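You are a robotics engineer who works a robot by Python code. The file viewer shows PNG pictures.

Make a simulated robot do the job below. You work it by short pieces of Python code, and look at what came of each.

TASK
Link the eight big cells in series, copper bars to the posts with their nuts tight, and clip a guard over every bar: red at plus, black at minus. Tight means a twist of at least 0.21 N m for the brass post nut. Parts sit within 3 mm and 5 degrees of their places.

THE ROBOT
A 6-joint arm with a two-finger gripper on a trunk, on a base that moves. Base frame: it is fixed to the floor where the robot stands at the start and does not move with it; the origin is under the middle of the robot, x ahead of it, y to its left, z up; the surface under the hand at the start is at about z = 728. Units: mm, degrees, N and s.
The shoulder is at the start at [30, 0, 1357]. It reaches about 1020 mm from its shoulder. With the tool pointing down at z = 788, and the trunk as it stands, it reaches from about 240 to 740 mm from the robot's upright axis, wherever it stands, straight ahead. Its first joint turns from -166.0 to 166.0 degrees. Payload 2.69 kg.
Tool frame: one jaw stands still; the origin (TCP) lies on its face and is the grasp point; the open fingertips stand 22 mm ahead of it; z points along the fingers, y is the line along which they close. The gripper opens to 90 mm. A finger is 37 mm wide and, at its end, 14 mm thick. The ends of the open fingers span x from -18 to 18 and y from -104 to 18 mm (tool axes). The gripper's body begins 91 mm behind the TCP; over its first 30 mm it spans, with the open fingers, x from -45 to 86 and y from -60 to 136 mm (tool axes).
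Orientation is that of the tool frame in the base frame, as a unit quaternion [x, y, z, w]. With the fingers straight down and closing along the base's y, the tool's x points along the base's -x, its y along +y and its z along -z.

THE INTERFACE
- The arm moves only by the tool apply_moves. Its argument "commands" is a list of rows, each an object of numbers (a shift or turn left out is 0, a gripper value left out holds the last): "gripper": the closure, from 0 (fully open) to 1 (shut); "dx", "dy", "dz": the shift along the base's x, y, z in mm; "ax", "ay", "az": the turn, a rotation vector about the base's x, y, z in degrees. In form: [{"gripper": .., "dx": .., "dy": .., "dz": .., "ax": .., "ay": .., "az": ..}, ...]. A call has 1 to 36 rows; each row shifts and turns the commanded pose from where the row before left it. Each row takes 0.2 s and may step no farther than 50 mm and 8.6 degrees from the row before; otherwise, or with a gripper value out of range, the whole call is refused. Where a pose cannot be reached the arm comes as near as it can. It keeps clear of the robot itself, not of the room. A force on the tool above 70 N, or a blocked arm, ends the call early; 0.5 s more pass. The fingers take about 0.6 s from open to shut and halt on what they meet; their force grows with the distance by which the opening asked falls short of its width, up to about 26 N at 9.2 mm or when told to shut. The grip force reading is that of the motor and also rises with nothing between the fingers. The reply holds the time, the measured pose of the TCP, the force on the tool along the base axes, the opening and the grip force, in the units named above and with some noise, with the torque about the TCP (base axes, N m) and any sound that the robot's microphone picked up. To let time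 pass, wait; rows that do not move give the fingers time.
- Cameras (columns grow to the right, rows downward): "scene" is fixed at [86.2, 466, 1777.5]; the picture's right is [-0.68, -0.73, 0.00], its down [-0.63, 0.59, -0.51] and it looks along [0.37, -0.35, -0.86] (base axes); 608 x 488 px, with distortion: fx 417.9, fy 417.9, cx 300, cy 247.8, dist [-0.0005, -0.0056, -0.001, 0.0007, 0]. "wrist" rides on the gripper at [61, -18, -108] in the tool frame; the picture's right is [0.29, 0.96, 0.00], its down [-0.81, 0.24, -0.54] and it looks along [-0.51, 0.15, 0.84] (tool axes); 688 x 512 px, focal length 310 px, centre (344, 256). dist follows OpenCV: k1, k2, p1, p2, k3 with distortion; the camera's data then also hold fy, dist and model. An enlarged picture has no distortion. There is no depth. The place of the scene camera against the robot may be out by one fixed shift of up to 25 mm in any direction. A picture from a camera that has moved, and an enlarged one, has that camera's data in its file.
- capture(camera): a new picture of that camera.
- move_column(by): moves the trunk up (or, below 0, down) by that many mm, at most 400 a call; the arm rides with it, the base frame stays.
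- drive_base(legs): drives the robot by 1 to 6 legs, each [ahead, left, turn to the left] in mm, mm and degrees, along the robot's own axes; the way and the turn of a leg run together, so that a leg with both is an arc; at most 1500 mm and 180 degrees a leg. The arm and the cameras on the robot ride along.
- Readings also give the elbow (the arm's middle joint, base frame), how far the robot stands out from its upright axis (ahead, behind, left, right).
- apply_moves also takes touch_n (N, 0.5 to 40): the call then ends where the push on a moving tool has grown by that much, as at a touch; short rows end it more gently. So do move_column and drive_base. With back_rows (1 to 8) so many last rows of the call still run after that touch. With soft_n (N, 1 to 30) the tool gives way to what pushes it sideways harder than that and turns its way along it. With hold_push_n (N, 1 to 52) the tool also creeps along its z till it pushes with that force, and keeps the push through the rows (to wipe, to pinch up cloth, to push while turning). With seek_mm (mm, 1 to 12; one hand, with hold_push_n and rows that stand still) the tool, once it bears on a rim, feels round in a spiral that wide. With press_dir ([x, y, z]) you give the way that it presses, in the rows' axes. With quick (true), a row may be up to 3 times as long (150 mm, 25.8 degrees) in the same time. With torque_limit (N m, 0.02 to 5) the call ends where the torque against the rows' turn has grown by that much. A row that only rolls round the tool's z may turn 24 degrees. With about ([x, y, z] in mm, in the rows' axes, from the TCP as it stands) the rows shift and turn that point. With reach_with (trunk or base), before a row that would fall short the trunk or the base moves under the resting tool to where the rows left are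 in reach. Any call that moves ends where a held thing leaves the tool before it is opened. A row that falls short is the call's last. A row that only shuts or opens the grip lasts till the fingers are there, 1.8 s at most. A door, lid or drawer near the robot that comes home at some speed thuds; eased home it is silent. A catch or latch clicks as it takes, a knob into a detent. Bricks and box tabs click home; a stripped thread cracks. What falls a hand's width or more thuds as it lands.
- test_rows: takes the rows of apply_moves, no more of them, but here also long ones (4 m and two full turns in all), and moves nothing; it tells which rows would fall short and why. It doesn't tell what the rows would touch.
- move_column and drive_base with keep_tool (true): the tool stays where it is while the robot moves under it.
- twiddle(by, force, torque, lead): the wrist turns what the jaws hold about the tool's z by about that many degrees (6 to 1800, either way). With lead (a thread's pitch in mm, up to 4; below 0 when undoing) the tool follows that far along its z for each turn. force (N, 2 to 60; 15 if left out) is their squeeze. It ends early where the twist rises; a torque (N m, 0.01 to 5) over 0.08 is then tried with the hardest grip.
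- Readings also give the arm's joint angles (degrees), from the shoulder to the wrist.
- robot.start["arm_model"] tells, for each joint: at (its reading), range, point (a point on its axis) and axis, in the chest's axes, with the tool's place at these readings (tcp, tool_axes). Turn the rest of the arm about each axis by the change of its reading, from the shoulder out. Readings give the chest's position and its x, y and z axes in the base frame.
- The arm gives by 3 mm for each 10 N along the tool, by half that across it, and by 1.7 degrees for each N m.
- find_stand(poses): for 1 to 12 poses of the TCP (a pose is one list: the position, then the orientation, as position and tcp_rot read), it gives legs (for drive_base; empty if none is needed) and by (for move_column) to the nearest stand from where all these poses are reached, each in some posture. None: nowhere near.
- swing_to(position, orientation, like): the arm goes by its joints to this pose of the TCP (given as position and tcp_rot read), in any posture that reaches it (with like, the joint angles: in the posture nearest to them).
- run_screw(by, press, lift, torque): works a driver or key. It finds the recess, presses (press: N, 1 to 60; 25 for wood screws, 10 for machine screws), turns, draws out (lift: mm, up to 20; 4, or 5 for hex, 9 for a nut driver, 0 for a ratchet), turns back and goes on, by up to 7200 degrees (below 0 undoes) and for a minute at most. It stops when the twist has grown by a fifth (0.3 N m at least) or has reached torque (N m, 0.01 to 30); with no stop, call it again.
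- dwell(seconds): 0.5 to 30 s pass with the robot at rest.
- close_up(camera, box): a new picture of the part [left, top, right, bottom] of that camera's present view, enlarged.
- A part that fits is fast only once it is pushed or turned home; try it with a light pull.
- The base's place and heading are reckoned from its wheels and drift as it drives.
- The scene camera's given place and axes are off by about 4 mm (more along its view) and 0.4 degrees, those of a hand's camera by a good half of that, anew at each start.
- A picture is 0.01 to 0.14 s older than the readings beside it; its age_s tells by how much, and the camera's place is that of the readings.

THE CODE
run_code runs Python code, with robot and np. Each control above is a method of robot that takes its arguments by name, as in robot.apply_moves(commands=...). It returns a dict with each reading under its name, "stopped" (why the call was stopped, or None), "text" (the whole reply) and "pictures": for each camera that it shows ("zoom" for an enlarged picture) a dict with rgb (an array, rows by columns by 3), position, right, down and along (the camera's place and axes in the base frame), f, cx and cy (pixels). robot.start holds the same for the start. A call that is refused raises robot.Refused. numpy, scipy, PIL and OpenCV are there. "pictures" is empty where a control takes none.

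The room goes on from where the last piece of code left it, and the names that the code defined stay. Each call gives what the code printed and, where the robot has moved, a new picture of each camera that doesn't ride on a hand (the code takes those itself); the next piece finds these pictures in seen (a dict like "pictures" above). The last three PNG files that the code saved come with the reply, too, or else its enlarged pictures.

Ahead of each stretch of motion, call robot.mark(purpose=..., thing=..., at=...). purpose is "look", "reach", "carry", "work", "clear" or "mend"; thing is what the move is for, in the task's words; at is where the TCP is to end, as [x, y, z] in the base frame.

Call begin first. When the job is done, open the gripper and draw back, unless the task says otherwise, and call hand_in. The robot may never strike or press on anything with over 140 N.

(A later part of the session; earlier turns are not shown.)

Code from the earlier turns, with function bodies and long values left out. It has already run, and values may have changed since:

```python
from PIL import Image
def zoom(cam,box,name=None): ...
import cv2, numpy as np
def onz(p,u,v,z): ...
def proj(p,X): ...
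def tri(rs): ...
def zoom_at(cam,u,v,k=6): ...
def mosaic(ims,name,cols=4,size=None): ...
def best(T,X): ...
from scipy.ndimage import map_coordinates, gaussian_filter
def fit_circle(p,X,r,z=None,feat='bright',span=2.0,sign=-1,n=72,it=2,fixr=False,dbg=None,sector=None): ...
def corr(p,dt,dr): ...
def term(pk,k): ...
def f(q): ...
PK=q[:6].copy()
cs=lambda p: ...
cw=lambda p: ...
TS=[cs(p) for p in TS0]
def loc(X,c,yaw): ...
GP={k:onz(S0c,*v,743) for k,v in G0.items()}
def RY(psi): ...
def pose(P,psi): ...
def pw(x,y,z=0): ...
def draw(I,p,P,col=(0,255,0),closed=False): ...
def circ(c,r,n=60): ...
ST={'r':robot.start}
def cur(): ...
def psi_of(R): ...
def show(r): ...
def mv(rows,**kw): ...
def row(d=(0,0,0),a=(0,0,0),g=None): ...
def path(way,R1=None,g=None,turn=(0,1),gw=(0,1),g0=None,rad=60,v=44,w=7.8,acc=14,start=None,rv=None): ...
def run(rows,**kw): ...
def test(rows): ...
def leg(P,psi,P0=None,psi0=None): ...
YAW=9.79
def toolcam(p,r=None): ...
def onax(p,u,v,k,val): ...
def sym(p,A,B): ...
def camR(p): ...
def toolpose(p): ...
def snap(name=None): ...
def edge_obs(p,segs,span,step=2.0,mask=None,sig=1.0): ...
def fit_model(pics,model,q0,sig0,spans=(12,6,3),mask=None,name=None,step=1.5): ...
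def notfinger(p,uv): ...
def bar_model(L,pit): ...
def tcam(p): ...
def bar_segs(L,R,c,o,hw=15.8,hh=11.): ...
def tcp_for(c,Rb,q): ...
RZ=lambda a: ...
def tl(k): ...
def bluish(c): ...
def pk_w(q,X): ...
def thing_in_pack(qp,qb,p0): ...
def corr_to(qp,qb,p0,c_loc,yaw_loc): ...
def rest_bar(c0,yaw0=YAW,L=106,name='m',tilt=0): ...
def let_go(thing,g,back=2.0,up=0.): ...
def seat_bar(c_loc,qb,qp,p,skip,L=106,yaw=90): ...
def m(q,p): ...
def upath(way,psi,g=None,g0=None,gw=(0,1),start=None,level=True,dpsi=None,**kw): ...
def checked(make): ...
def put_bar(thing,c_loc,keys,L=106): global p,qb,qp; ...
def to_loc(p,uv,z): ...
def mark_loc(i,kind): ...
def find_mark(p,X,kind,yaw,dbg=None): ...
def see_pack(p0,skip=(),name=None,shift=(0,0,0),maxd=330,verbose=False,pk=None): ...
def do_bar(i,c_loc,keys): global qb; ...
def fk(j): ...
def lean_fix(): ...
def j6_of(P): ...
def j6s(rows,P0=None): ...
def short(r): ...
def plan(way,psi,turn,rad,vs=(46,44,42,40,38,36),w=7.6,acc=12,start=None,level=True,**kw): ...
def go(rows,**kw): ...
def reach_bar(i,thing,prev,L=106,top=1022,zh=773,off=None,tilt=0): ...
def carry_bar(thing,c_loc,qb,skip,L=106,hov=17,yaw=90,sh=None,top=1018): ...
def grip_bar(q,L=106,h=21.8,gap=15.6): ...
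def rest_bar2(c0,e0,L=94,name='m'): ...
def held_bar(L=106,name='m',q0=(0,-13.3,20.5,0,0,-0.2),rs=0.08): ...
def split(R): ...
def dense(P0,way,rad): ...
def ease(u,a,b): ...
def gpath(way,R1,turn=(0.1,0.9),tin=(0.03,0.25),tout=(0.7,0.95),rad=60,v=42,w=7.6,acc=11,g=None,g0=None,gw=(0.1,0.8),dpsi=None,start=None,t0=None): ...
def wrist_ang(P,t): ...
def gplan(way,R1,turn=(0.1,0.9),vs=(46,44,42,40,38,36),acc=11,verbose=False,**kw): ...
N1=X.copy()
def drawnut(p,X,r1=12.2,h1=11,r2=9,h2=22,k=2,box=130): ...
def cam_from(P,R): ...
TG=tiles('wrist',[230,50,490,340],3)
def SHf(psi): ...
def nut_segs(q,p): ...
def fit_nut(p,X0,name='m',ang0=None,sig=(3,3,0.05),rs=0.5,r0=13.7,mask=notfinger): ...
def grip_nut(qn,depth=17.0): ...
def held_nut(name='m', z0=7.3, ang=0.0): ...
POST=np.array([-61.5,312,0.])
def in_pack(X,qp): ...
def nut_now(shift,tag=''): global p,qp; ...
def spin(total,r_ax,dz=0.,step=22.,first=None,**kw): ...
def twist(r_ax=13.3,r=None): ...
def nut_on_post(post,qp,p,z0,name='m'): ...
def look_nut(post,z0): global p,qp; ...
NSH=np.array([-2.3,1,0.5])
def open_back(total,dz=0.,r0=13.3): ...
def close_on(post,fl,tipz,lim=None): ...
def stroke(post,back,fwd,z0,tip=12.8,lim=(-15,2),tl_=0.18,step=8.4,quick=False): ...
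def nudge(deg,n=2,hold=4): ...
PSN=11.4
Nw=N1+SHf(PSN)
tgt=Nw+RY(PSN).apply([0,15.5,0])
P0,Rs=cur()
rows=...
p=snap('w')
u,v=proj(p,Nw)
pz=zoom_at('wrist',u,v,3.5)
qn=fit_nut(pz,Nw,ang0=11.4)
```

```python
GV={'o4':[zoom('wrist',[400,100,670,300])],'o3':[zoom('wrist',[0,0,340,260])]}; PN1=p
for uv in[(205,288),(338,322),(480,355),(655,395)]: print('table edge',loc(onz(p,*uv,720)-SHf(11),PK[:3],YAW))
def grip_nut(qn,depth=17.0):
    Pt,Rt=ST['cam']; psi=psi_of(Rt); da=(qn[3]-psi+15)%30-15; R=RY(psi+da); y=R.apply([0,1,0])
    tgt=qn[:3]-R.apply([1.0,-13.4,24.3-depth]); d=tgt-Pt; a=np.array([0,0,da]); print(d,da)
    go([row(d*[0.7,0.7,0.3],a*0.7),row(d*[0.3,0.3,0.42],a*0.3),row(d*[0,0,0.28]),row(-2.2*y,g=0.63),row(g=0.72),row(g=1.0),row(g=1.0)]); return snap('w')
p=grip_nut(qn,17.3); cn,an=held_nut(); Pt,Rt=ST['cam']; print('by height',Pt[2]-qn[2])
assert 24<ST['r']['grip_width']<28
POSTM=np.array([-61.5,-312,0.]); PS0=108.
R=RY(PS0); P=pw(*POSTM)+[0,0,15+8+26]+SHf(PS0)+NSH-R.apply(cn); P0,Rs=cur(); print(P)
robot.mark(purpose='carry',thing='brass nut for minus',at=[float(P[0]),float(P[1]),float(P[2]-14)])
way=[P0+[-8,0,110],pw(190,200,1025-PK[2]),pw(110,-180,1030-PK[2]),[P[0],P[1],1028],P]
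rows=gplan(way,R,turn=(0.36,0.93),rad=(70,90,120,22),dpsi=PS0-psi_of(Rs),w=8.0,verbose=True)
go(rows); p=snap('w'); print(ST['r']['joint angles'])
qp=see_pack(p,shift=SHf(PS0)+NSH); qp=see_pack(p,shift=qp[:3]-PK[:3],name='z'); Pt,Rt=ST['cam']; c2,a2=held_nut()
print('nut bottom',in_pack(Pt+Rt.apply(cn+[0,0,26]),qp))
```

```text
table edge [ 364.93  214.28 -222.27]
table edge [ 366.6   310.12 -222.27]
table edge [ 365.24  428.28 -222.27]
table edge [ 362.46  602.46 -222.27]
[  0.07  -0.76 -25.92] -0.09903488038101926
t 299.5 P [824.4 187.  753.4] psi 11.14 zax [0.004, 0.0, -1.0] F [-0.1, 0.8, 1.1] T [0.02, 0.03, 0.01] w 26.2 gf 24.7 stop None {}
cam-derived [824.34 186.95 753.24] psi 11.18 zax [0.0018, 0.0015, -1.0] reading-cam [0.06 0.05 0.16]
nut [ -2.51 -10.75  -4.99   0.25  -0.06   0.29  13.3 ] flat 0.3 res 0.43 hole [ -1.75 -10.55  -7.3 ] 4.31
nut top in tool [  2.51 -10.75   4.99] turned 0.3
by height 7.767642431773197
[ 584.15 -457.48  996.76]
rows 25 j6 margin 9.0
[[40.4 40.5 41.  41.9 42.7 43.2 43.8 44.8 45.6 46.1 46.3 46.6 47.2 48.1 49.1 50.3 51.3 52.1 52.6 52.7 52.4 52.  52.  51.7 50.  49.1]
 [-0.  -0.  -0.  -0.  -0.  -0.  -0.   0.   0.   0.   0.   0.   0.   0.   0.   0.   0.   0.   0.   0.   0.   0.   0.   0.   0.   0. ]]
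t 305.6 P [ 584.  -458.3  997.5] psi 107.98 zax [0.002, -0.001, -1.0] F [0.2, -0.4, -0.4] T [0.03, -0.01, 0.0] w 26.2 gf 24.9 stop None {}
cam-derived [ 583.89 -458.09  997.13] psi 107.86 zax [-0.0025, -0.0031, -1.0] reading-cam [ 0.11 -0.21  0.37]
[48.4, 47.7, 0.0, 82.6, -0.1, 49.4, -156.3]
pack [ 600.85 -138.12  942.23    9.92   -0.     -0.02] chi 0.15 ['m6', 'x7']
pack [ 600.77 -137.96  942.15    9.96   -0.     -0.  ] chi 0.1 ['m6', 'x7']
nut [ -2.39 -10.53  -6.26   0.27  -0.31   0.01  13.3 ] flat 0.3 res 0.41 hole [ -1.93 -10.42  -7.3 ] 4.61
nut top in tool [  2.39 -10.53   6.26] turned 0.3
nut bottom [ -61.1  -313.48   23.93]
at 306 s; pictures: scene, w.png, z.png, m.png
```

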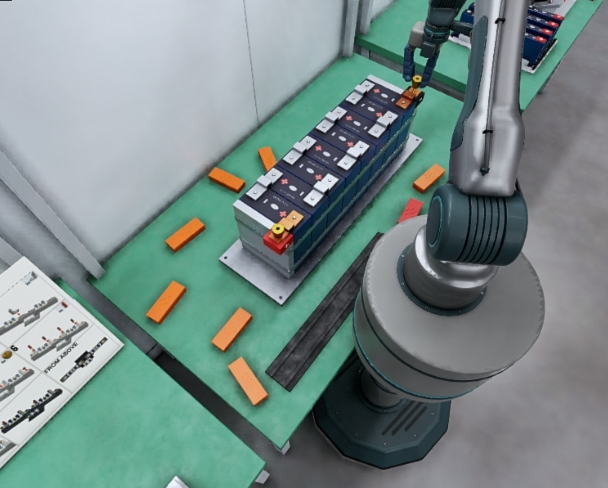

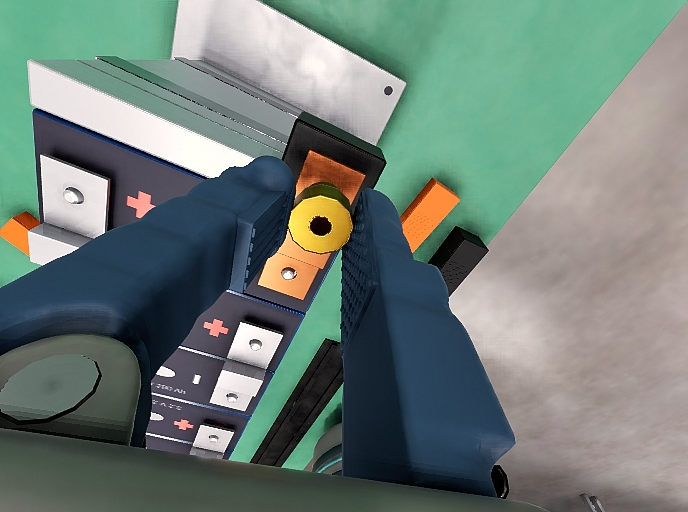

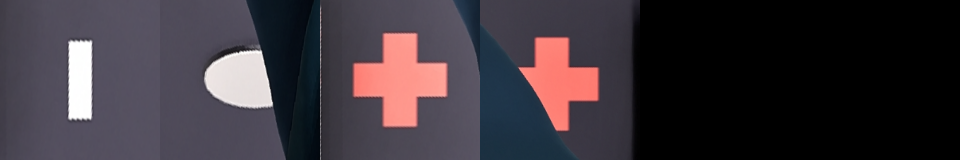

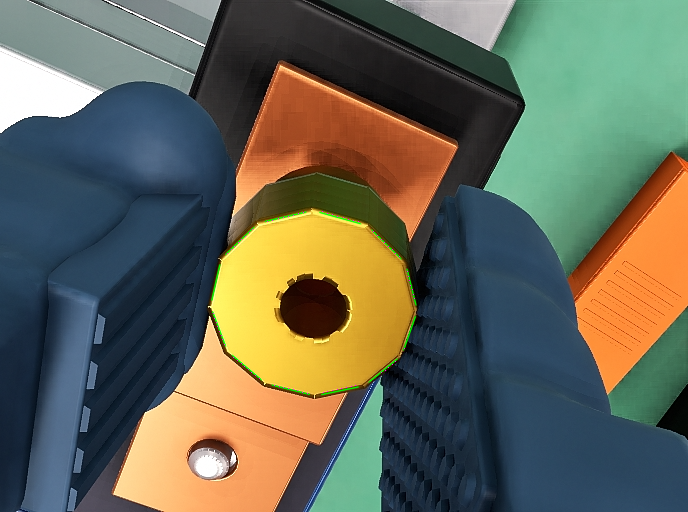

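```python
cn=np.array([1.7,-10.45,7.7]); ims=[]
for k in('8n','8f','7n'):
    X=pk_w(qp,tl(k)+[0,0,7]); pz=zoom_at('wrist',*proj(p,X),6); I=pz['rgb'].copy()
    draw(I,pz,circ(X,2.4),(0,255,0)); draw(I,pz,circ(X-[0,0,2],4),(255,0,0)); c=proj(pz,X); ims.append(cv2.resize(cv2.getRectSubPix(I,(220,220),(float(c[0]),float(c[1]))),(500,500)))
nt=in_pack(Pt+Rt.apply(cn),qp); print(nt)
sz=cs(zoom('scene',[390,62,440,112])); K=sz['rgb'].copy()
draw(K,sz,circ(pw(*nt),4.3),(255,0,0)); draw(K,sz,circ(pw(*nt),13.9),(255,0,0)); draw(K,sz,circ(pw(*POSTM)+[0,0,3],4),(0,0,255)); draw(K,sz,circ(pw(*POSTM)+[0,0,15],3),(0,0,255)); draw(K,sz,circ(pw(*tl('8n'))+[0,0,7],2.4),(0,0,255))
mosaic(ims+[K],'m',2)
```

```text
[ -61.43 -312.66   47.22]
at 306 s; pictures: m.png
```

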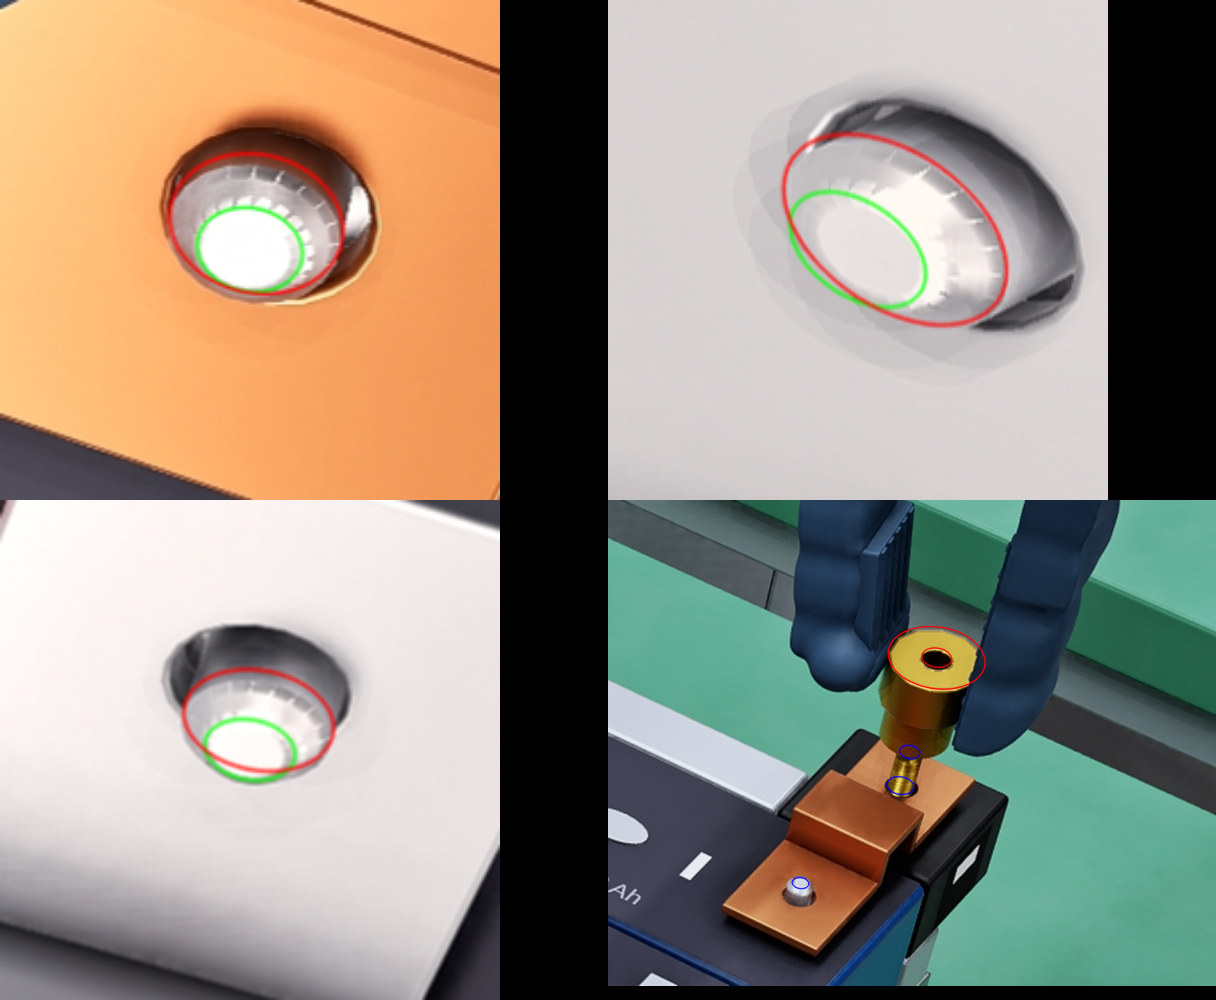

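```python
b=in_pack(Pt+Rt.apply(cn+[0,0,26]),qp); d=RZ(YAW).apply(POSTM-b); print(b,d)
D=b[2]-8.0
mv([row([d[0],d[1],-1.5])]+[row((0,0,-s*(D-1.5)/12)) for s in(2,2,1.8,1.5,1.3,1.2,1.1,1.1)],touch_n=3.5); print(ST['r']['text'])
zt,fl,Xn=look_nut(POSTM,34.5)
zoom('scene',[390,62,440,112],'z')
```

```text
[ -61.51 -312.73   21.22] [ -0.11   0.72 -21.22]
t 307.9 P [ 584.1 -458.2  984.7] psi 107.73 zax [-0.002, -0.003, -1.0] F [2.4, -1.6, -1.3] T [-0.07, 0.07, -0.12] w 25.6 gf 24.0 stop stopped in row 9: the force on the tool changed by as much as was asked; the commanded pose now lies on the row's line, as far along as the tool got {}
t: 307.9
position: [584.1, -458.2, 984.7]
tcp_rot: [0.808, -0.59, 0.0, 0.002]
wrist_force: [2.4, -1.6, -1.3]
wrist_torque: [-0.07, 0.07, -0.12]
grip_width: 25.6
gripper_force: 24.0
joint angles: [48.3, 48.6, 0.0, 83.0, -0.3, 48.1, -155.9]
elbow: [376.2, -229.1, 1444.0]
joints allow a turn about the tool's z of: [330.0, -10.0]
trunk travel left (down, up): [-276.0, 264.0]
robot x, y, heading: [128.7, 20.5, -0.1]
stands out: [521.0, 270.0, 270.0, 559.0]
chest position: [132.4, 19.3, 1206.7]
chest axes: [[1.0, -0.0008, -0.003], [0.0008, 1.0, 0.0028], [0.003, -0.0028, 1.0]]
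stopped in row 9: the force on the tool changed by as much as was asked; the commanded pose now lies on the row's line, as far along as the tool got
cam-derived [ 584.17 -458.29  986.36] psi 107.63 zax [-0.0037, -0.0053, -1.0] reading-cam [-0.07  0.09 -1.66]
pack [ 601.42 -138.81  943.42    9.9     0.      0.01] chi 0.13 ['m6', 'x7']
nut top [-0.25 -0.07 33.72] r 4.62 flats 20.9 res 0.37 in tool [  1.65 -10.1    9.22] tip z 18.7
at 308 s; pictures: scene, w.png, m.png, z.png
```

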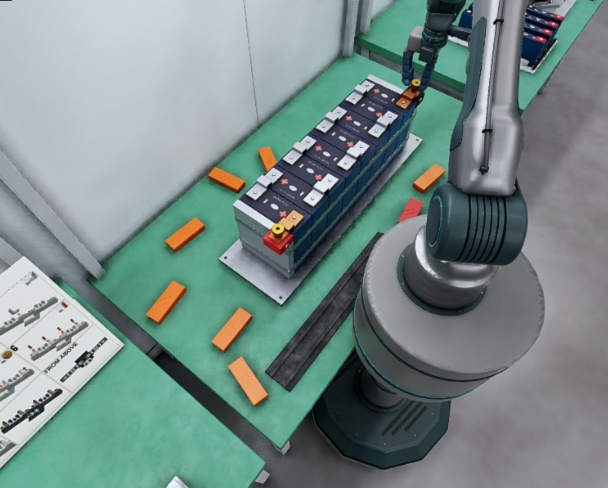

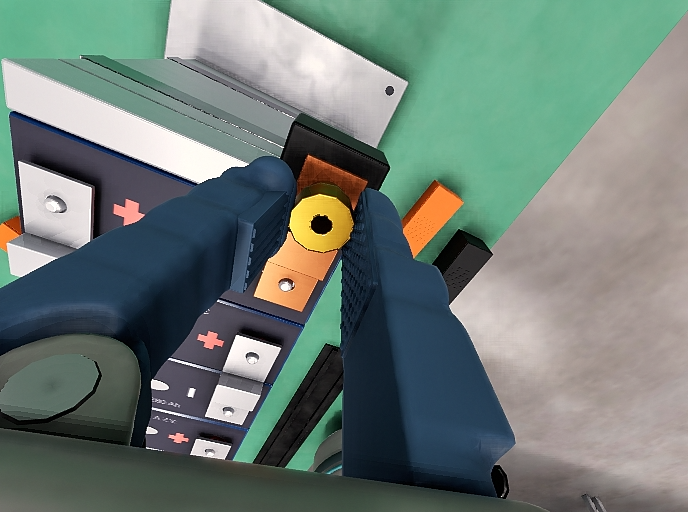

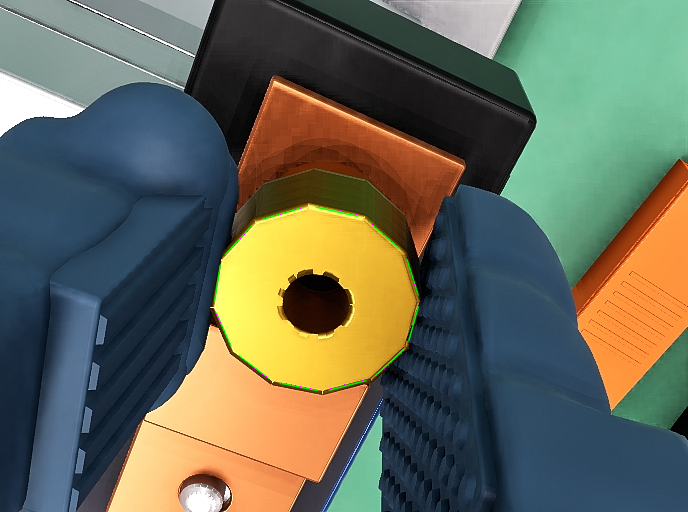

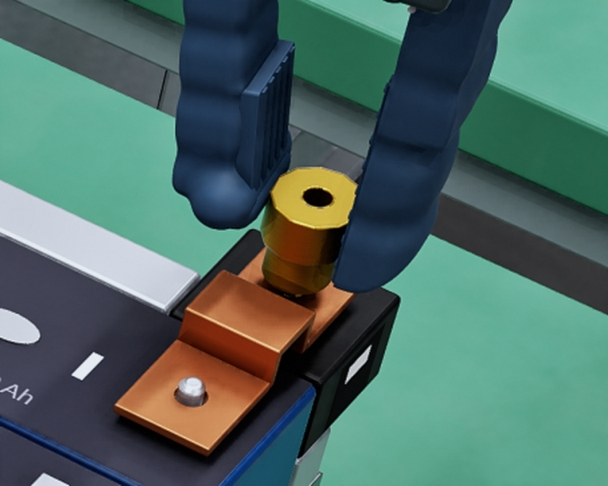

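```python
P0,Rs=cur(); robot.mark(purpose='work',thing='brass nut for minus',at=[float(P0[0]),float(P0[1]),float(P0[2]-6)])
r=spin(-315,12.9,dz=-1.1,step=18,quick=True,torque_limit=0.25); print('twist',twist(),r['joint angles'],short(r)); assert not r['stopped'] and not short(r)
zt,fl,Xn=look_nut(POSTM,33)
def long_stroke(post,z0,tip):
    open_back(315,dz=0.5,r0=12.9); zt,fl,Xn=look_nut(post,z0)
    close_on(post,fl,tip,lim=(0,0))
    r=spin(-315,12.9,dz=-1.1,step=18,quick=True,torque_limit=0.25); print('twist',twist(),r['joint angles'],short(r)); assert not r['stopped'] and not short(r)
    return look_nut(post,z0-1.1)
zt,fl,Xn=long_stroke(POSTM,33,16.6)
```

```text
t 312.3 P [ 590.  -463.2  985.2] psi 153.04 zax [0.002, -0.0, -1.0] F [-1.1, -3.1, 0.6] T [-0.09, 0.01, -0.06] w 25.3 gf 22.7 stop None {}
twist -0.05434751131547813 [48.4, 50.0, 0.0, 80.4, 0.1, 49.4, 158.5] []
cam-derived [ 590.16 -464.31  983.78] psi 152.83 zax [0.0033, -0.0013, -1.0] reading-cam [-0.16  1.11  1.42]
pack [ 603.81 -138.36  941.65    9.81   -0.04   -0.04] chi 0.2 ['x7', 'v7', 'x8', 'm8', 'v8']
nut top [ 0.07  0.07 33.06] r 4.43 flats 9.6 res 0.35 in tool [  1.78 -10.08   8.88] tip z 17.6
t 313.4 P [ 588.  -468.1  983.4] psi 152.82 zax [-0.001, 0.002, -1.0] F [0.1, 0.0, 0.8] T [-0.02, 0.04, -0.03] w 35.9 gf 0.1 stop None {}
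t 317.2 P [ 581.6 -459.3  983.1] psi 108.39 zax [0.002, 0.006, -1.0] F [0.7, -0.6, -0.5] T [0.01, -0.01, 0.02] w 35.9 gf 0.0 stop None {}
cam-derived [ 581.18 -459.53  984.3 ] psi 108.23 zax [0.0005, 0.0042, -1.0] reading-cam [ 0.42  0.23 -1.2 ]
pack [ 602.36 -138.41  942.39    9.92   -0.     -0.01] chi 0.09 ['m6', 'x7']
nut top [-0.19 -0.04 32.88] r 4.62 flats 10.2 res 0.31 in tool [  1.51 -14.45   8.99] tip z 17.6
close [ 3.69  0.98 -0.95] 0.0
t 318.6 P [ 584.6 -456.9  983.2] psi 108.14 zax [0.0, 0.0, -1.0] F [1.8, 2.3, 1.6] T [-0.01, 0.06, 0.0] w 25.3 gf 25.9 stop None {}
t 322.9 P [ 590.6 -465.3  981.9] psi 152.82 zax [0.004, 0.001, -1.0] F [1.4, -0.9, 1.5] T [-0.04, -0.03, -0.05] w 25.3 gf 26.3 stop None {}
twist -0.027968337083280833 [48.5, 50.1, 0.0, 80.6, 0.2, 48.9, 158.4] []
cam-derived [ 588.18 -464.73  982.52] psi 152.71 zax [0.0041, -0.0018, -1.0] reading-cam [ 2.42 -0.57 -0.62]
pack [ 602.   -138.8   942.47    9.78    0.03    0.  ] chi 0.23 ['x7', 'v7', 'm8', 'v8']
nut top [ 0.03  0.08 31.85] r 4.46 flats 25.5 res 0.24 in tool [  1.79 -10.06   8.2 ] tip z 15.7
at 323 s; pictures: scene, w.png, m.png
```

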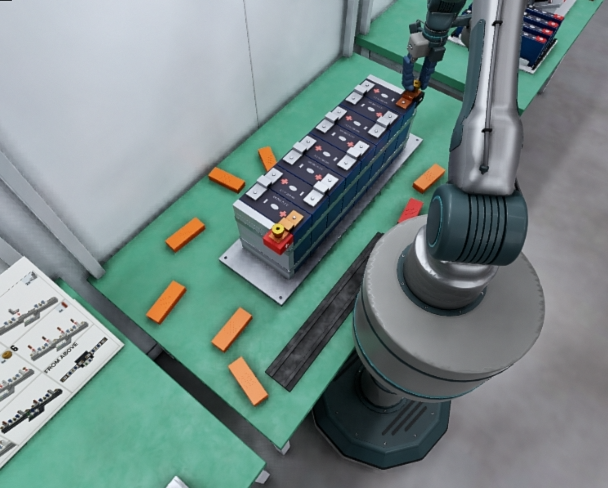

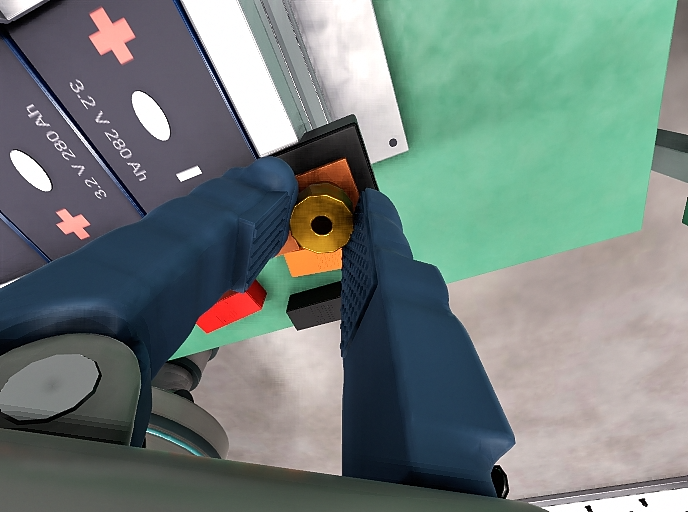

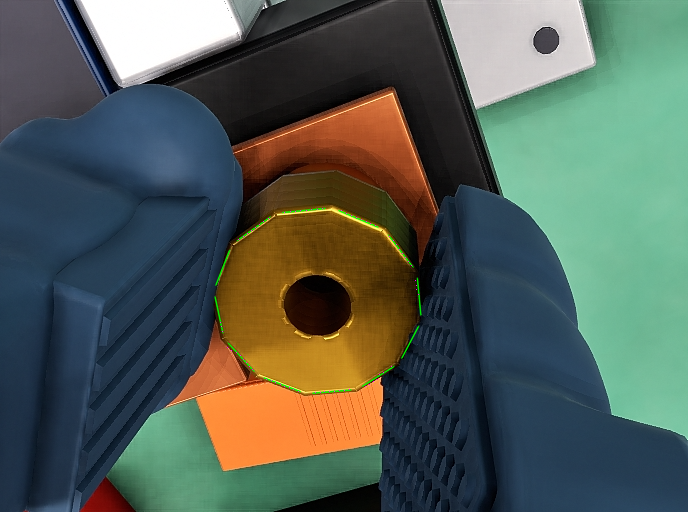

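```python
zt,fl,Xn=long_stroke(POSTM,31.8,15.9)
assert 24<ST['r']['grip_width']<28
zt,fl,Xn=long_stroke(POSTM,30.7,15.7)
```

```text
t 324.1 P [ 588.4 -469.2  981.3] psi 152.93 zax [0.005, 0.003, -1.0] F [0.2, 0.4, 0.0] T [0.0, 0.01, 0.02] w 35.9 gf 0.0 stop None {}
t 328.0 P [ 579.1 -458.1  981.7] psi 108.23 zax [0.003, 0.0, -1.0] F [0.5, 0.1, 0.6] T [-0.02, 0.02, 0.01] w 35.9 gf 0.2 stop None {}
cam-derived [ 577.76 -457.96  981.86] psi 108.19 zax [0.0028, -0.0027, -1.0] reading-cam [ 1.34 -0.14 -0.16]
pack [ 600.25 -137.92  941.8     9.94   -0.     -0.03] chi 0.21 ['m6', 'x7']
nut top [-0.1  -0.03 31.61] r 4.71 flats 25.1 res 0.42 in tool [  2.9  -15.54   8.35] tip z 15.6
close [ 5.1  -0.09  0.28] 0.0
t 329.4 P [ 584.4 -458.7  983.3] psi 108.23 zax [-0.002, 0.001, -1.0] F [2.1, 1.1, 0.1] T [-0.03, 0.06, 0.02] w 25.0 gf 26.0 stop None {}
t 333.6 P [ 591.8 -465.8  981.4] psi 152.93 zax [0.007, 0.002, -1.0] F [1.5, 4.6, 2.2] T [0.0, -0.02, 0.04] w 25.0 gf 25.2 stop None {}
twist 0.029921850297082796 [48.5, 50.4, 0.0, 80.2, 0.4, 49.1, 158.3] []
cam-derived [ 590.95 -466.18  980.6 ] psi 152.85 zax [0.0078, -0.0018, -1.0] reading-cam [0.85 0.38 0.8 ]
pack [ 603.23 -139.51  941.52    9.84   -0.02   -0.04] chi 0.23 ['x7', 'v7', 'x8', 'm8', 'v8']
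nut top [ 0.05  0.04 30.86] r 4.44 flats 10.0 res 0.33 in tool [  0.37 -10.11   8.06] tip z 14.6
t 335.1 P [ 589.2 -470.9  982.1] psi 152.82 zax [0.005, 0.003, -1.0] F [0.5, 0.1, 0.8] T [0.03, 0.04, 0.01] w 36.3 gf 0.0 stop None {}
t 339.2 P [ 581.7 -460.7  981.3] psi 108.23 zax [0.003, 0.0, -1.0] F [-0.1, 0.6, -0.4] T [0.0, 0.03, 0.0] w 36.3 gf 0.1 stop None {}
cam-derived [ 581.43 -460.5   981.71] psi 108.09 zax [0.0025, 0.0018, -1.0] reading-cam [ 0.27 -0.2  -0.41]
pack [ 602.1  -138.42  942.78    9.94    0.     -0.01] chi 0.09 ['m6', 'x7']
nut top [-0.   -0.   30.66] r 4.45 flats 10.4 res 0.32 in tool [  0.39 -14.51   8.28] tip z 14.6
close [3.24 1.96 1.1 ] 0.0
t 340.5 P [ 585.8 -458.8  981.2] psi 108.14 zax [-0.0, 0.003, -1.0] F [3.6, 0.9, 0.4] T [-0.02, 0.05, -0.01] w 25.2 gf 26.0 stop None {}
t 344.7 P [ 590.5 -465.1  981.6] psi 152.82 zax [0.002, 0.001, -1.0] F [3.5, 2.1, 2.5] T [-0.18, -0.11, -0.03] w 25.2 gf 25.7 stop None {}
twist -0.0013508290308806535 [48.5, 50.4, 0.0, 80.2, 0.2, 49.2, 158.4] []
cam-derived [ 590.72 -465.31  981.02] psi 152.77 zax [0.0027, -0.0011, -1.0] reading-cam [-0.22  0.21  0.58]
pack [ 603.3  -139.15  942.3     9.93    0.03   -0.04] chi 0.18 ['x7', 'v7', 'x8', 'm8', 'v8']
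nut top [ 0.07  0.12 29.75] r 4.45 flats 25.9 res 0.30 in tool [  1.34 -10.13   8.74] tip z 14.2
at 345 s; pictures: scene, w.png, m.png
```

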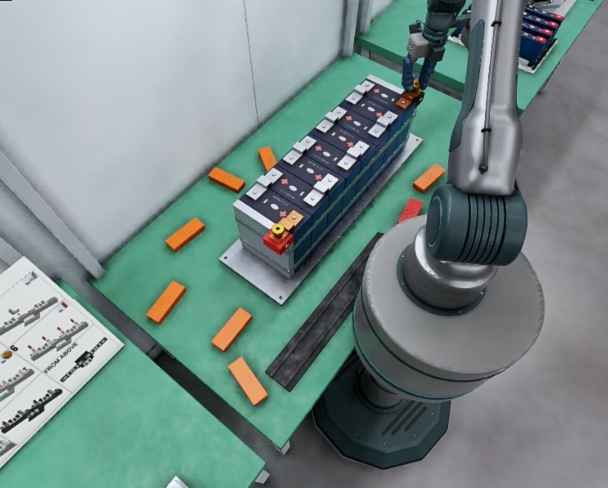

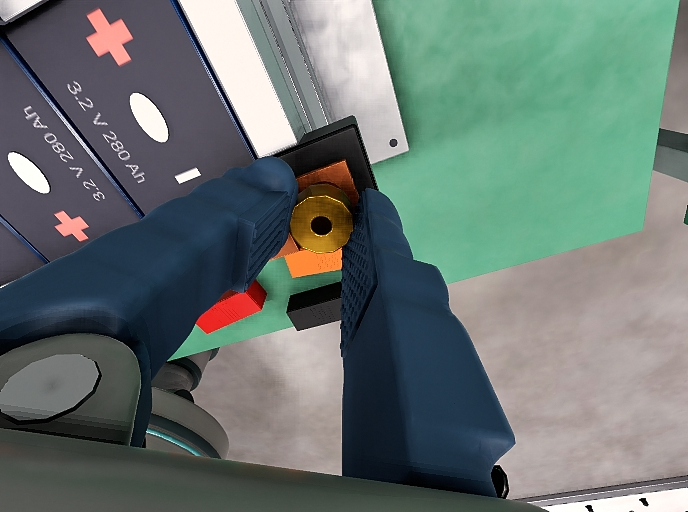

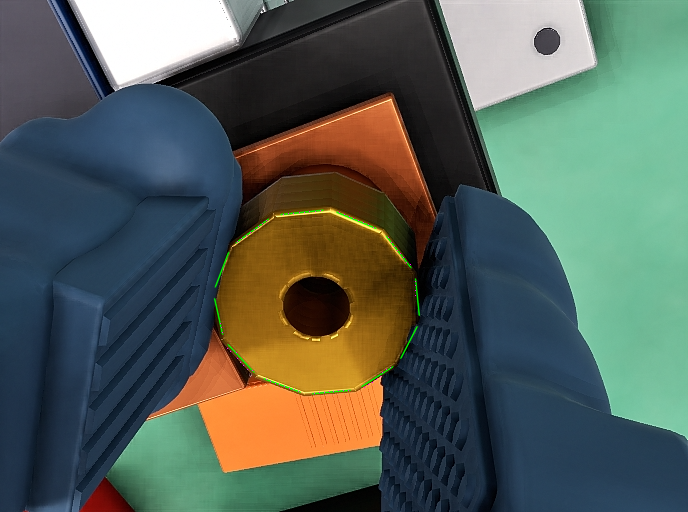

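```python
def stroke(post,back,fwd,z0,tip=12.6,tl_=0.24,step=8.4):
    open_back(back,dz=0.4,r0=12.9); zt,fl,Xn=look_nut(post,z0)
    close_on(post,fl,tip,lim=(0,0))
    r=spin(-fwd,12.9,dz=-1.25*fwd/360,step=step,torque_limit=tl_); print('twist',twist(),r['joint angles'],r['stopped'],short(r))
    look_nut(post,z0-0.4); return r
for z0 in(29.6,29.2):
    r=stroke(POSTM,118,118,z0)
    if r['stopped'] or short(r) or twist()>0.12: break
```

```text
t 346.7 P [ 588.6 -470.4  980.4] psi 153.04 zax [0.001, 0.004, -1.0] F [0.2, -1.6, -0.1] T [0.0, 0.0, -0.04] w 35.9 gf 0.0 stop None {}
t 348.6 P [ 612.7 -454.1  981.5] psi -88.70 zax [-0.004, 0.001, -1.0] F [0.3, 0.1, 0.8] T [0.04, 0.01, -0.03] w 35.9 gf 0.1 stop None {}
cam-derived [ 612.9  -454.82  981.08] psi -88.71 zax [-0.0025, 0.0061, -1.0] reading-cam [-0.2   0.72  0.42]
pack [ 606.06 -136.09  942.41    9.87    0.01    0.02] chi 0.13 ['x8', 'm8', 'v8']
nut top [ 0.05  0.   29.04] r 4.68 flats 24.9 res 0.35 in tool [  1.06 -13.82   9.75] tip z 14.5
close [-3.05 -0.19 -1.85] 0.0
t 349.8 P [ 610.1 -453.8  977.8] psi -88.87 zax [-0.0, 0.006, -1.0] F [0.3, 3.0, -0.7] T [-0.04, -0.21, -0.03] w 26.8 gf 25.8 stop None {}
t 353.4 P [ 591.6 -464.4  980.2] psi 152.82 zax [0.003, -0.003, -1.0] F [-2.0, -2.5, 0.3] T [-0.06, -0.05, 0.02] w 26.8 gf 25.4 stop None {}
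twist 0.011527832410346254 [48.4, 50.5, 0.0, 80.4, 0.1, 48.8, 158.6] None []
cam-derived [ 590.2  -466.82  978.69] psi 152.72 zax [0.0043, -0.0035, -1.0] reading-cam [1.4  2.42 1.51]
pack [ 603.63 -139.76  942.22    9.75   -0.     -0.08] chi 0.16 ['x7', 'x8', 'm8', 'v8']
nut top [ 0.06  0.05 29.32] r 4.45 flats 26.1 res 0.36 in tool [  0.8  -10.85   6.74] tip z 11.7
t 354.7 P [ 590.6 -469.5  979.2] psi 153.18 zax [0.002, 0.001, -1.0] F [0.0, 0.9, -0.2] T [-0.04, -0.02, 0.02] w 35.6 gf 0.0 stop None {}
t 356.6 P [ 614.7 -453.2  981. ] psi -88.79 zax [-0.004, 0.001, -1.0] F [-0.3, 0.4, 0.5] T [-0.02, 0.0, -0.03] w 35.6 gf 0.1 stop None {}
cam-derived [ 613.52 -453.34  981.07] psi -88.91 zax [-0.0032, 0.0028, -1.0] reading-cam [ 1.18  0.14 -0.07]
pack [ 604.9  -134.8   943.51    9.92    0.01   -0.03] chi 0.2 ['x8', 'm8', 'v8']
nut top [ 0.   -0.02 29.18] r 4.39 flats 26.2 res 0.27 in tool [  0.89 -15.42   8.26] tip z 13.1
close [-4.6  -0.39 -0.48] 0.0
t 357.9 P [ 611.2 -455.1  979.6] psi -88.95 zax [-0.0, 0.003, -1.0] F [0.2, -0.2, 0.3] T [0.0, -0.16, -0.01] w 26.5 gf 25.8 stop None {}
t 361.2 P [ 597.1 -467.   978.5] psi 176.22 zax [0.002, -0.0, -1.0] F [-0.4, 2.1, -0.2] T [-0.05, 0.03, -0.28] w 25.2 gf 25.5 stop stopped in row 14: the torque grew by the amount asked; the commanded pose is now the measured one {}
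twist -0.2871516145976693 [48.2, 51.1, 0.0, 79.0, 0.2, 49.6, 135.3] stopped in row 14: the torque grew by the amount asked; the commanded pose is now the measured one []
cam-derived [ 594.66 -466.43  978.89] psi 176.20 zax [0.003, 0.0017, -1.0] reading-cam [ 2.44 -0.57 -0.39]
pack [ 603.51 -138.43  942.67    9.78   -0.01    0.  ] chi 0.13 ['m8', 'v8']
nut top [-0.   -0.06 28.72] r 4.41 flats 3.2 res 0.29 in tool [  0.53 -10.08   7.56] tip z 12.0
at 361 s; pictures: scene, w.png, m.png
```

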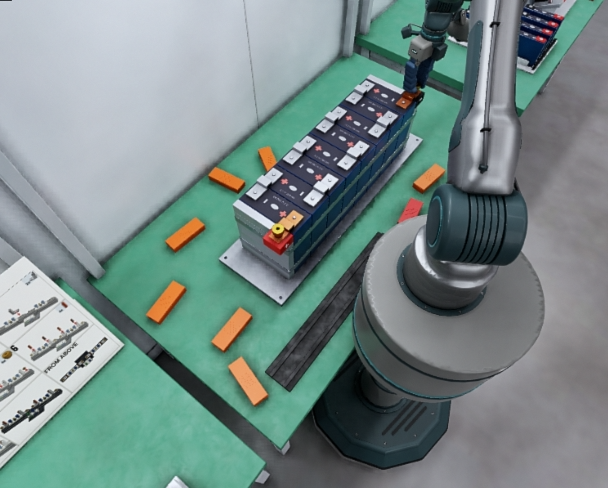

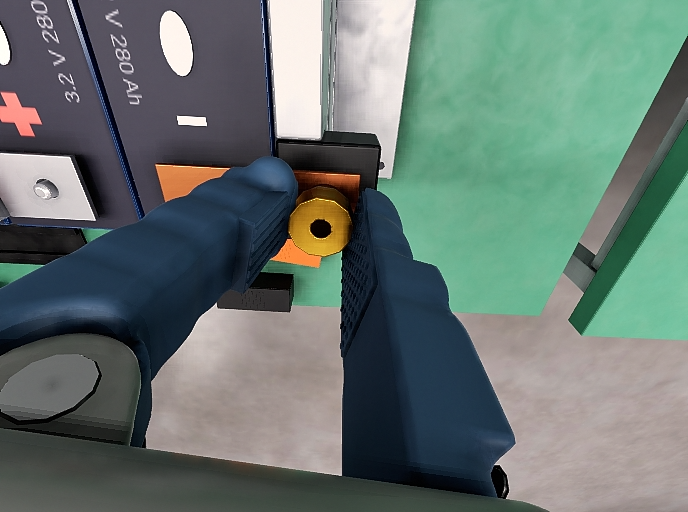

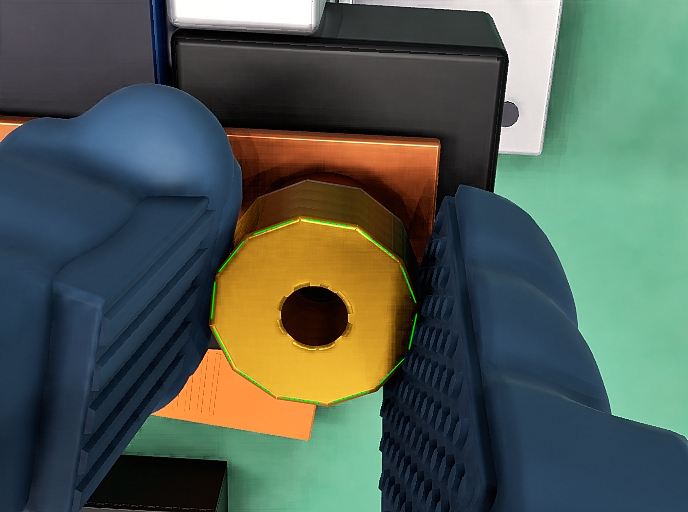

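```python
tw=nudge(3.5); p=snap()
```

```text
t 362.4 P [ 597.  -466.9  978.5] psi 173.81 zax [0.002, -0.002, -1.0] F [0.2, -0.9, 3.1] T [-0.09, 0.03, 0.23] w 25.2 gf 26.4 stop None {}
twist 0.242 [0.85, -0.59, 1.66]
cam-derived [ 596.03 -467.35  978.24] psi 173.83 zax [0.0029, -0.0019, -1.0] reading-cam [0.97 0.45 0.26]
at 362 s; pictures: scene
```

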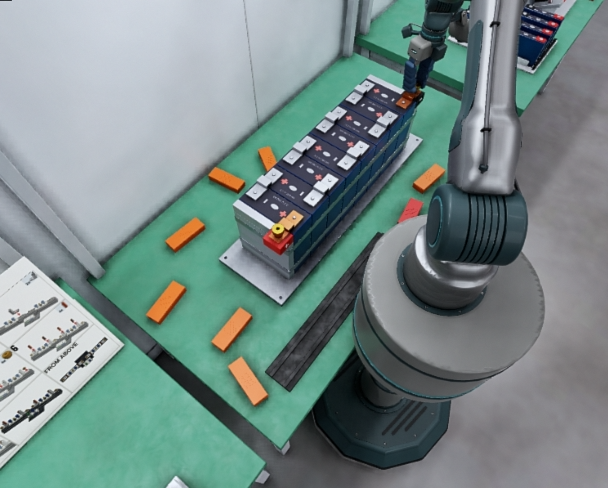

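```python
tw=nudge(1.2,n=1); p=snap()
```

```text
t 363.5 P [ 596.9 -466.9  978.5] psi 172.78 zax [0.002, -0.002, -1.0] F [0.9, -1.4, 2.0] T [0.06, -0.19, 0.36] w 25.2 gf 25.8 stop None {}
twist 0.373 [0.86, -1.2, 1.62]
cam-derived [ 594.66 -466.62  979.97] psi 172.63 zax [0.0043, -0.0037, -1.0] reading-cam [ 2.24 -0.28 -1.47]
at 364 s; pictures: scene
```

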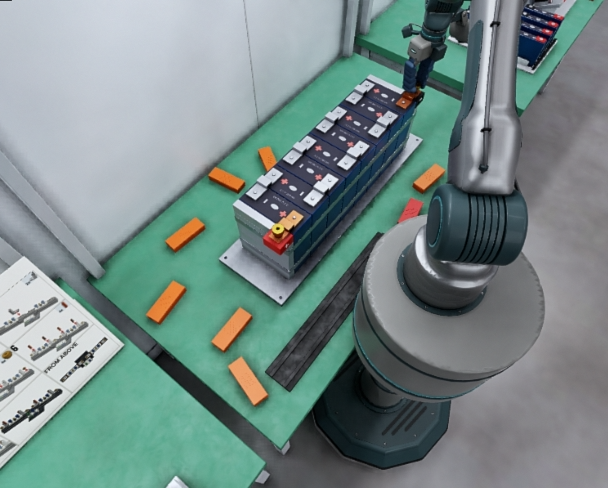

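```python
a=best(TG,GP['o4']+[6,0,0])[0]; b=best(TG,GP['o2']+[6,0,0])[0]
mosaic([GV['o4'][0]['rgb'],GV['o3'][0]['rgb'],a['rgb'],b['rgb']],'m',2)
pb=zoom('wrist',[200,240,360,340],'z')
```

```text
at 364 s; pictures: m.png, z.png
```

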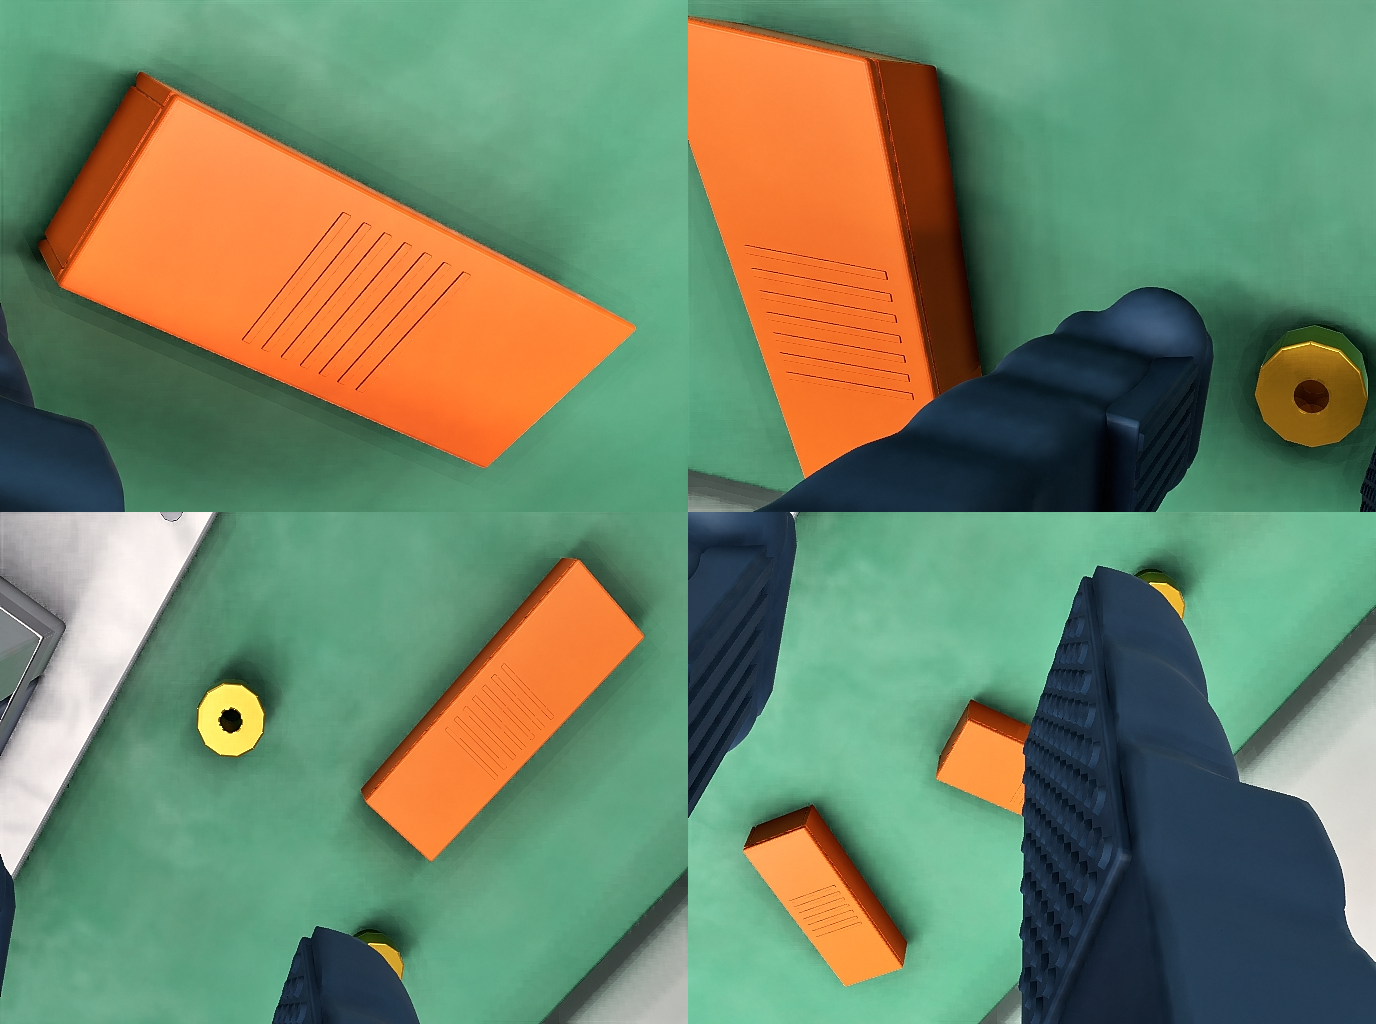

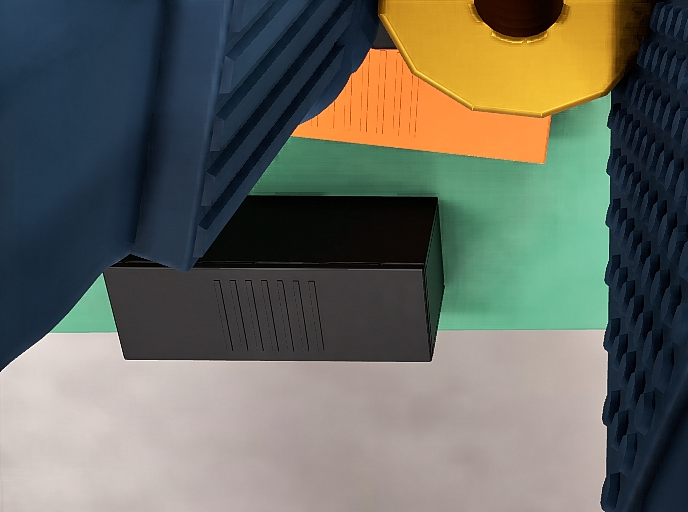

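```python
def box_segs(c,R,L,W,H,p,m=2.5,low=True):
    o=R.inv().apply(p['position']-c); S=[]
    for s in(1,-1):
        S.append([(-L/2+m,s*W/2,0),(L/2-m,s*W/2,0)]); S.append([(s*L/2,-W/2+m,0),(s*L/2,W/2-m,0)])
    if low:
        for s in(1,-1):
            if o[1]*s>W/2+0.25*abs(o[2]): S.append([(-L/2+m,s*W/2,-H),(L/2-m,s*W/2,-H)])
        for sx in(1,-1):
            for sy in(1,-1):
                vx,vy=o[0]*sx>L/2,o[1]*sy>W/2
                if vx!=vy and max(o[0]*sx-L/2,o[1]*sy-W/2)>0.2*abs(o[2]): S.append([(sx*L/2,sy*W/2,-2),(sx*L/2,sy*W/2,-H+3)])
    return [(c+R.apply(A),c+R.apply(B)) for A,B in S]
def colour_mask(p,kind):
    I=p['rgb'].astype(float); r_,g_,b_=I[...,0],I[...,1],I[...,2]
    if kind=='orange': return (r_>150)&(r_>1.25*g_)&(g_>1.25*b_)&(g_>85)
    if kind=='red': return (r_>165)&(r_>2*g_)
    return (I.max(2)<95)&(I.min(2)>35)&(np.ptp(I,axis=2)<20)
def rough_box(p,X,kind,z):
    s=np.arange(-75,75,0.5); gx,gy=np.meshgrid(s,s); G=np.stack([X[0]+gx,X[1]+gy,0*gx+z],-1).reshape(-1,3); uv=proj(p,G)
    M=map_coordinates(colour_mask(p,kind).astype(np.uint8),[uv[:,1],uv[:,0]],order=0).reshape(gx.shape).astype(np.uint8)
    M=cv2.morphologyEx(cv2.morphologyEx(M,cv2.MORPH_CLOSE,np.ones((5,5))),cv2.MORPH_OPEN,np.ones((7,7)))
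    n,lab,st,ce=cv2.connectedComponentsWithStats(M); j=min(range(1,n),key=lambda j:np.hypot(*(ce[j]-150))+1e5*(st[j,4]<3000))
    (cx,cy),(w,h),a=cv2.minAreaRect(np.argwhere(lab==j)[:,::-1].astype(np.float32))
    if w<h: w,h,a=h,w,a+90
    return np.array([X[0]-75+cx/2,X[1]-75+cy/2,z]),a,w/2,h/2
GD={}; ims=[]
for k,X in GP.items():
    kind='orange' if k[0]=='o' else k; L,W,H=(113.5,39.2,23.3) if k[0]=='o' else (101.3,39.2,38); z=719.8+H
    src=best(TS,circ([X[0],X[1],z],50))[0]
    if k=='o2': src=corr(b,-np.array([6.6,0,-0.5]),[0,0,0]); X=onz(src,138,396,z)
    c,a_,l_,w_=rough_box(src,X,kind,z)
    q,res=fit_model([src],lambda q,p:box_segs(np.array([q[0],q[1],z]),RZ(q[2]),q[3],q[4],H,p,low=False),[c[0],c[1],a_,L,W],[3,3,3,0.5,0.3],spans=(7,4,2),name='z')
    ims.append(np.array(Image.open('z.png'))); GD[k]=dict(c=np.array([q[0],q[1],z]),yaw=q[2]%180,L=L,W=W,H=H,kind=kind)
    print(k,q,'res %.2f'%res,'local',loc(GD[k]['c'],PK[:3],YAW)[:2],'yaw in pack %.1f'%((q[2]-YAW)%180))
mosaic(ims,'m',3,size=(456,365))
# sizes from the close view of o4
g4=GV['o4'][0]; c0=GD['o4']['c']+SHf(11)+[-1.5,1.4,0]
q,res=fit_model([g4],lambda q,p:box_segs(np.array([q[0],q[1],719.5+q[5]]),RZ(q[2]),q[3],q[4],q[5],p),[c0[0],c0[1],GD['o4']['yaw'],113.5,39.2,23.3],[3,3,3,2,2,2],spans=(14,8,4,2),mask=notfinger,name='z'); print(q,res)
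```

```text
o1 [ 434.08 -410.4    91.69  113.44   39.3 ] res 0.06 local [-212.37 -242.45] yaw in pack 81.9
o2 [830.84 -80.93 157.98 113.57  39.44] res 0.08 local [234.63  14.77] yaw in pack 148.2
o3 [862.28  66.66  16.87 113.58  39.55] res 0.05 local [290.71 154.85] yaw in pack 7.1
o4 [780.66 279.89  94.3  113.41  39.7 ] res 0.07 local [246.54 378.86] yaw in pack 84.5
o5 [637.45 439.29 108.   113.31  39.57] res 0.06 local [132.52 560.29] yaw in pack 98.2
o6 [459.08 356.92 102.21 113.13  39.38] res 0.06 local [-57.26 509.45] yaw in pack 92.4
o7 [331.07 408.98 174.74 113.01  39.65] res 0.12 local [-174.55  582.52] yaw in pack 164.9
red [ 380.47 -248.52  108.2   101.44   39.11] res 0.07 local [-237.67  -73.81] yaw in pack 98.4
black [ 355.02 -388.92   98.72  101.35   39.08] res 0.07 local [-286.62 -207.84] yaw in pack 88.9
[781.93 280.37  94.36 112.74  40.05  22.59] 0.12792501753780858
at 364 s; pictures: m.png, z.png
```

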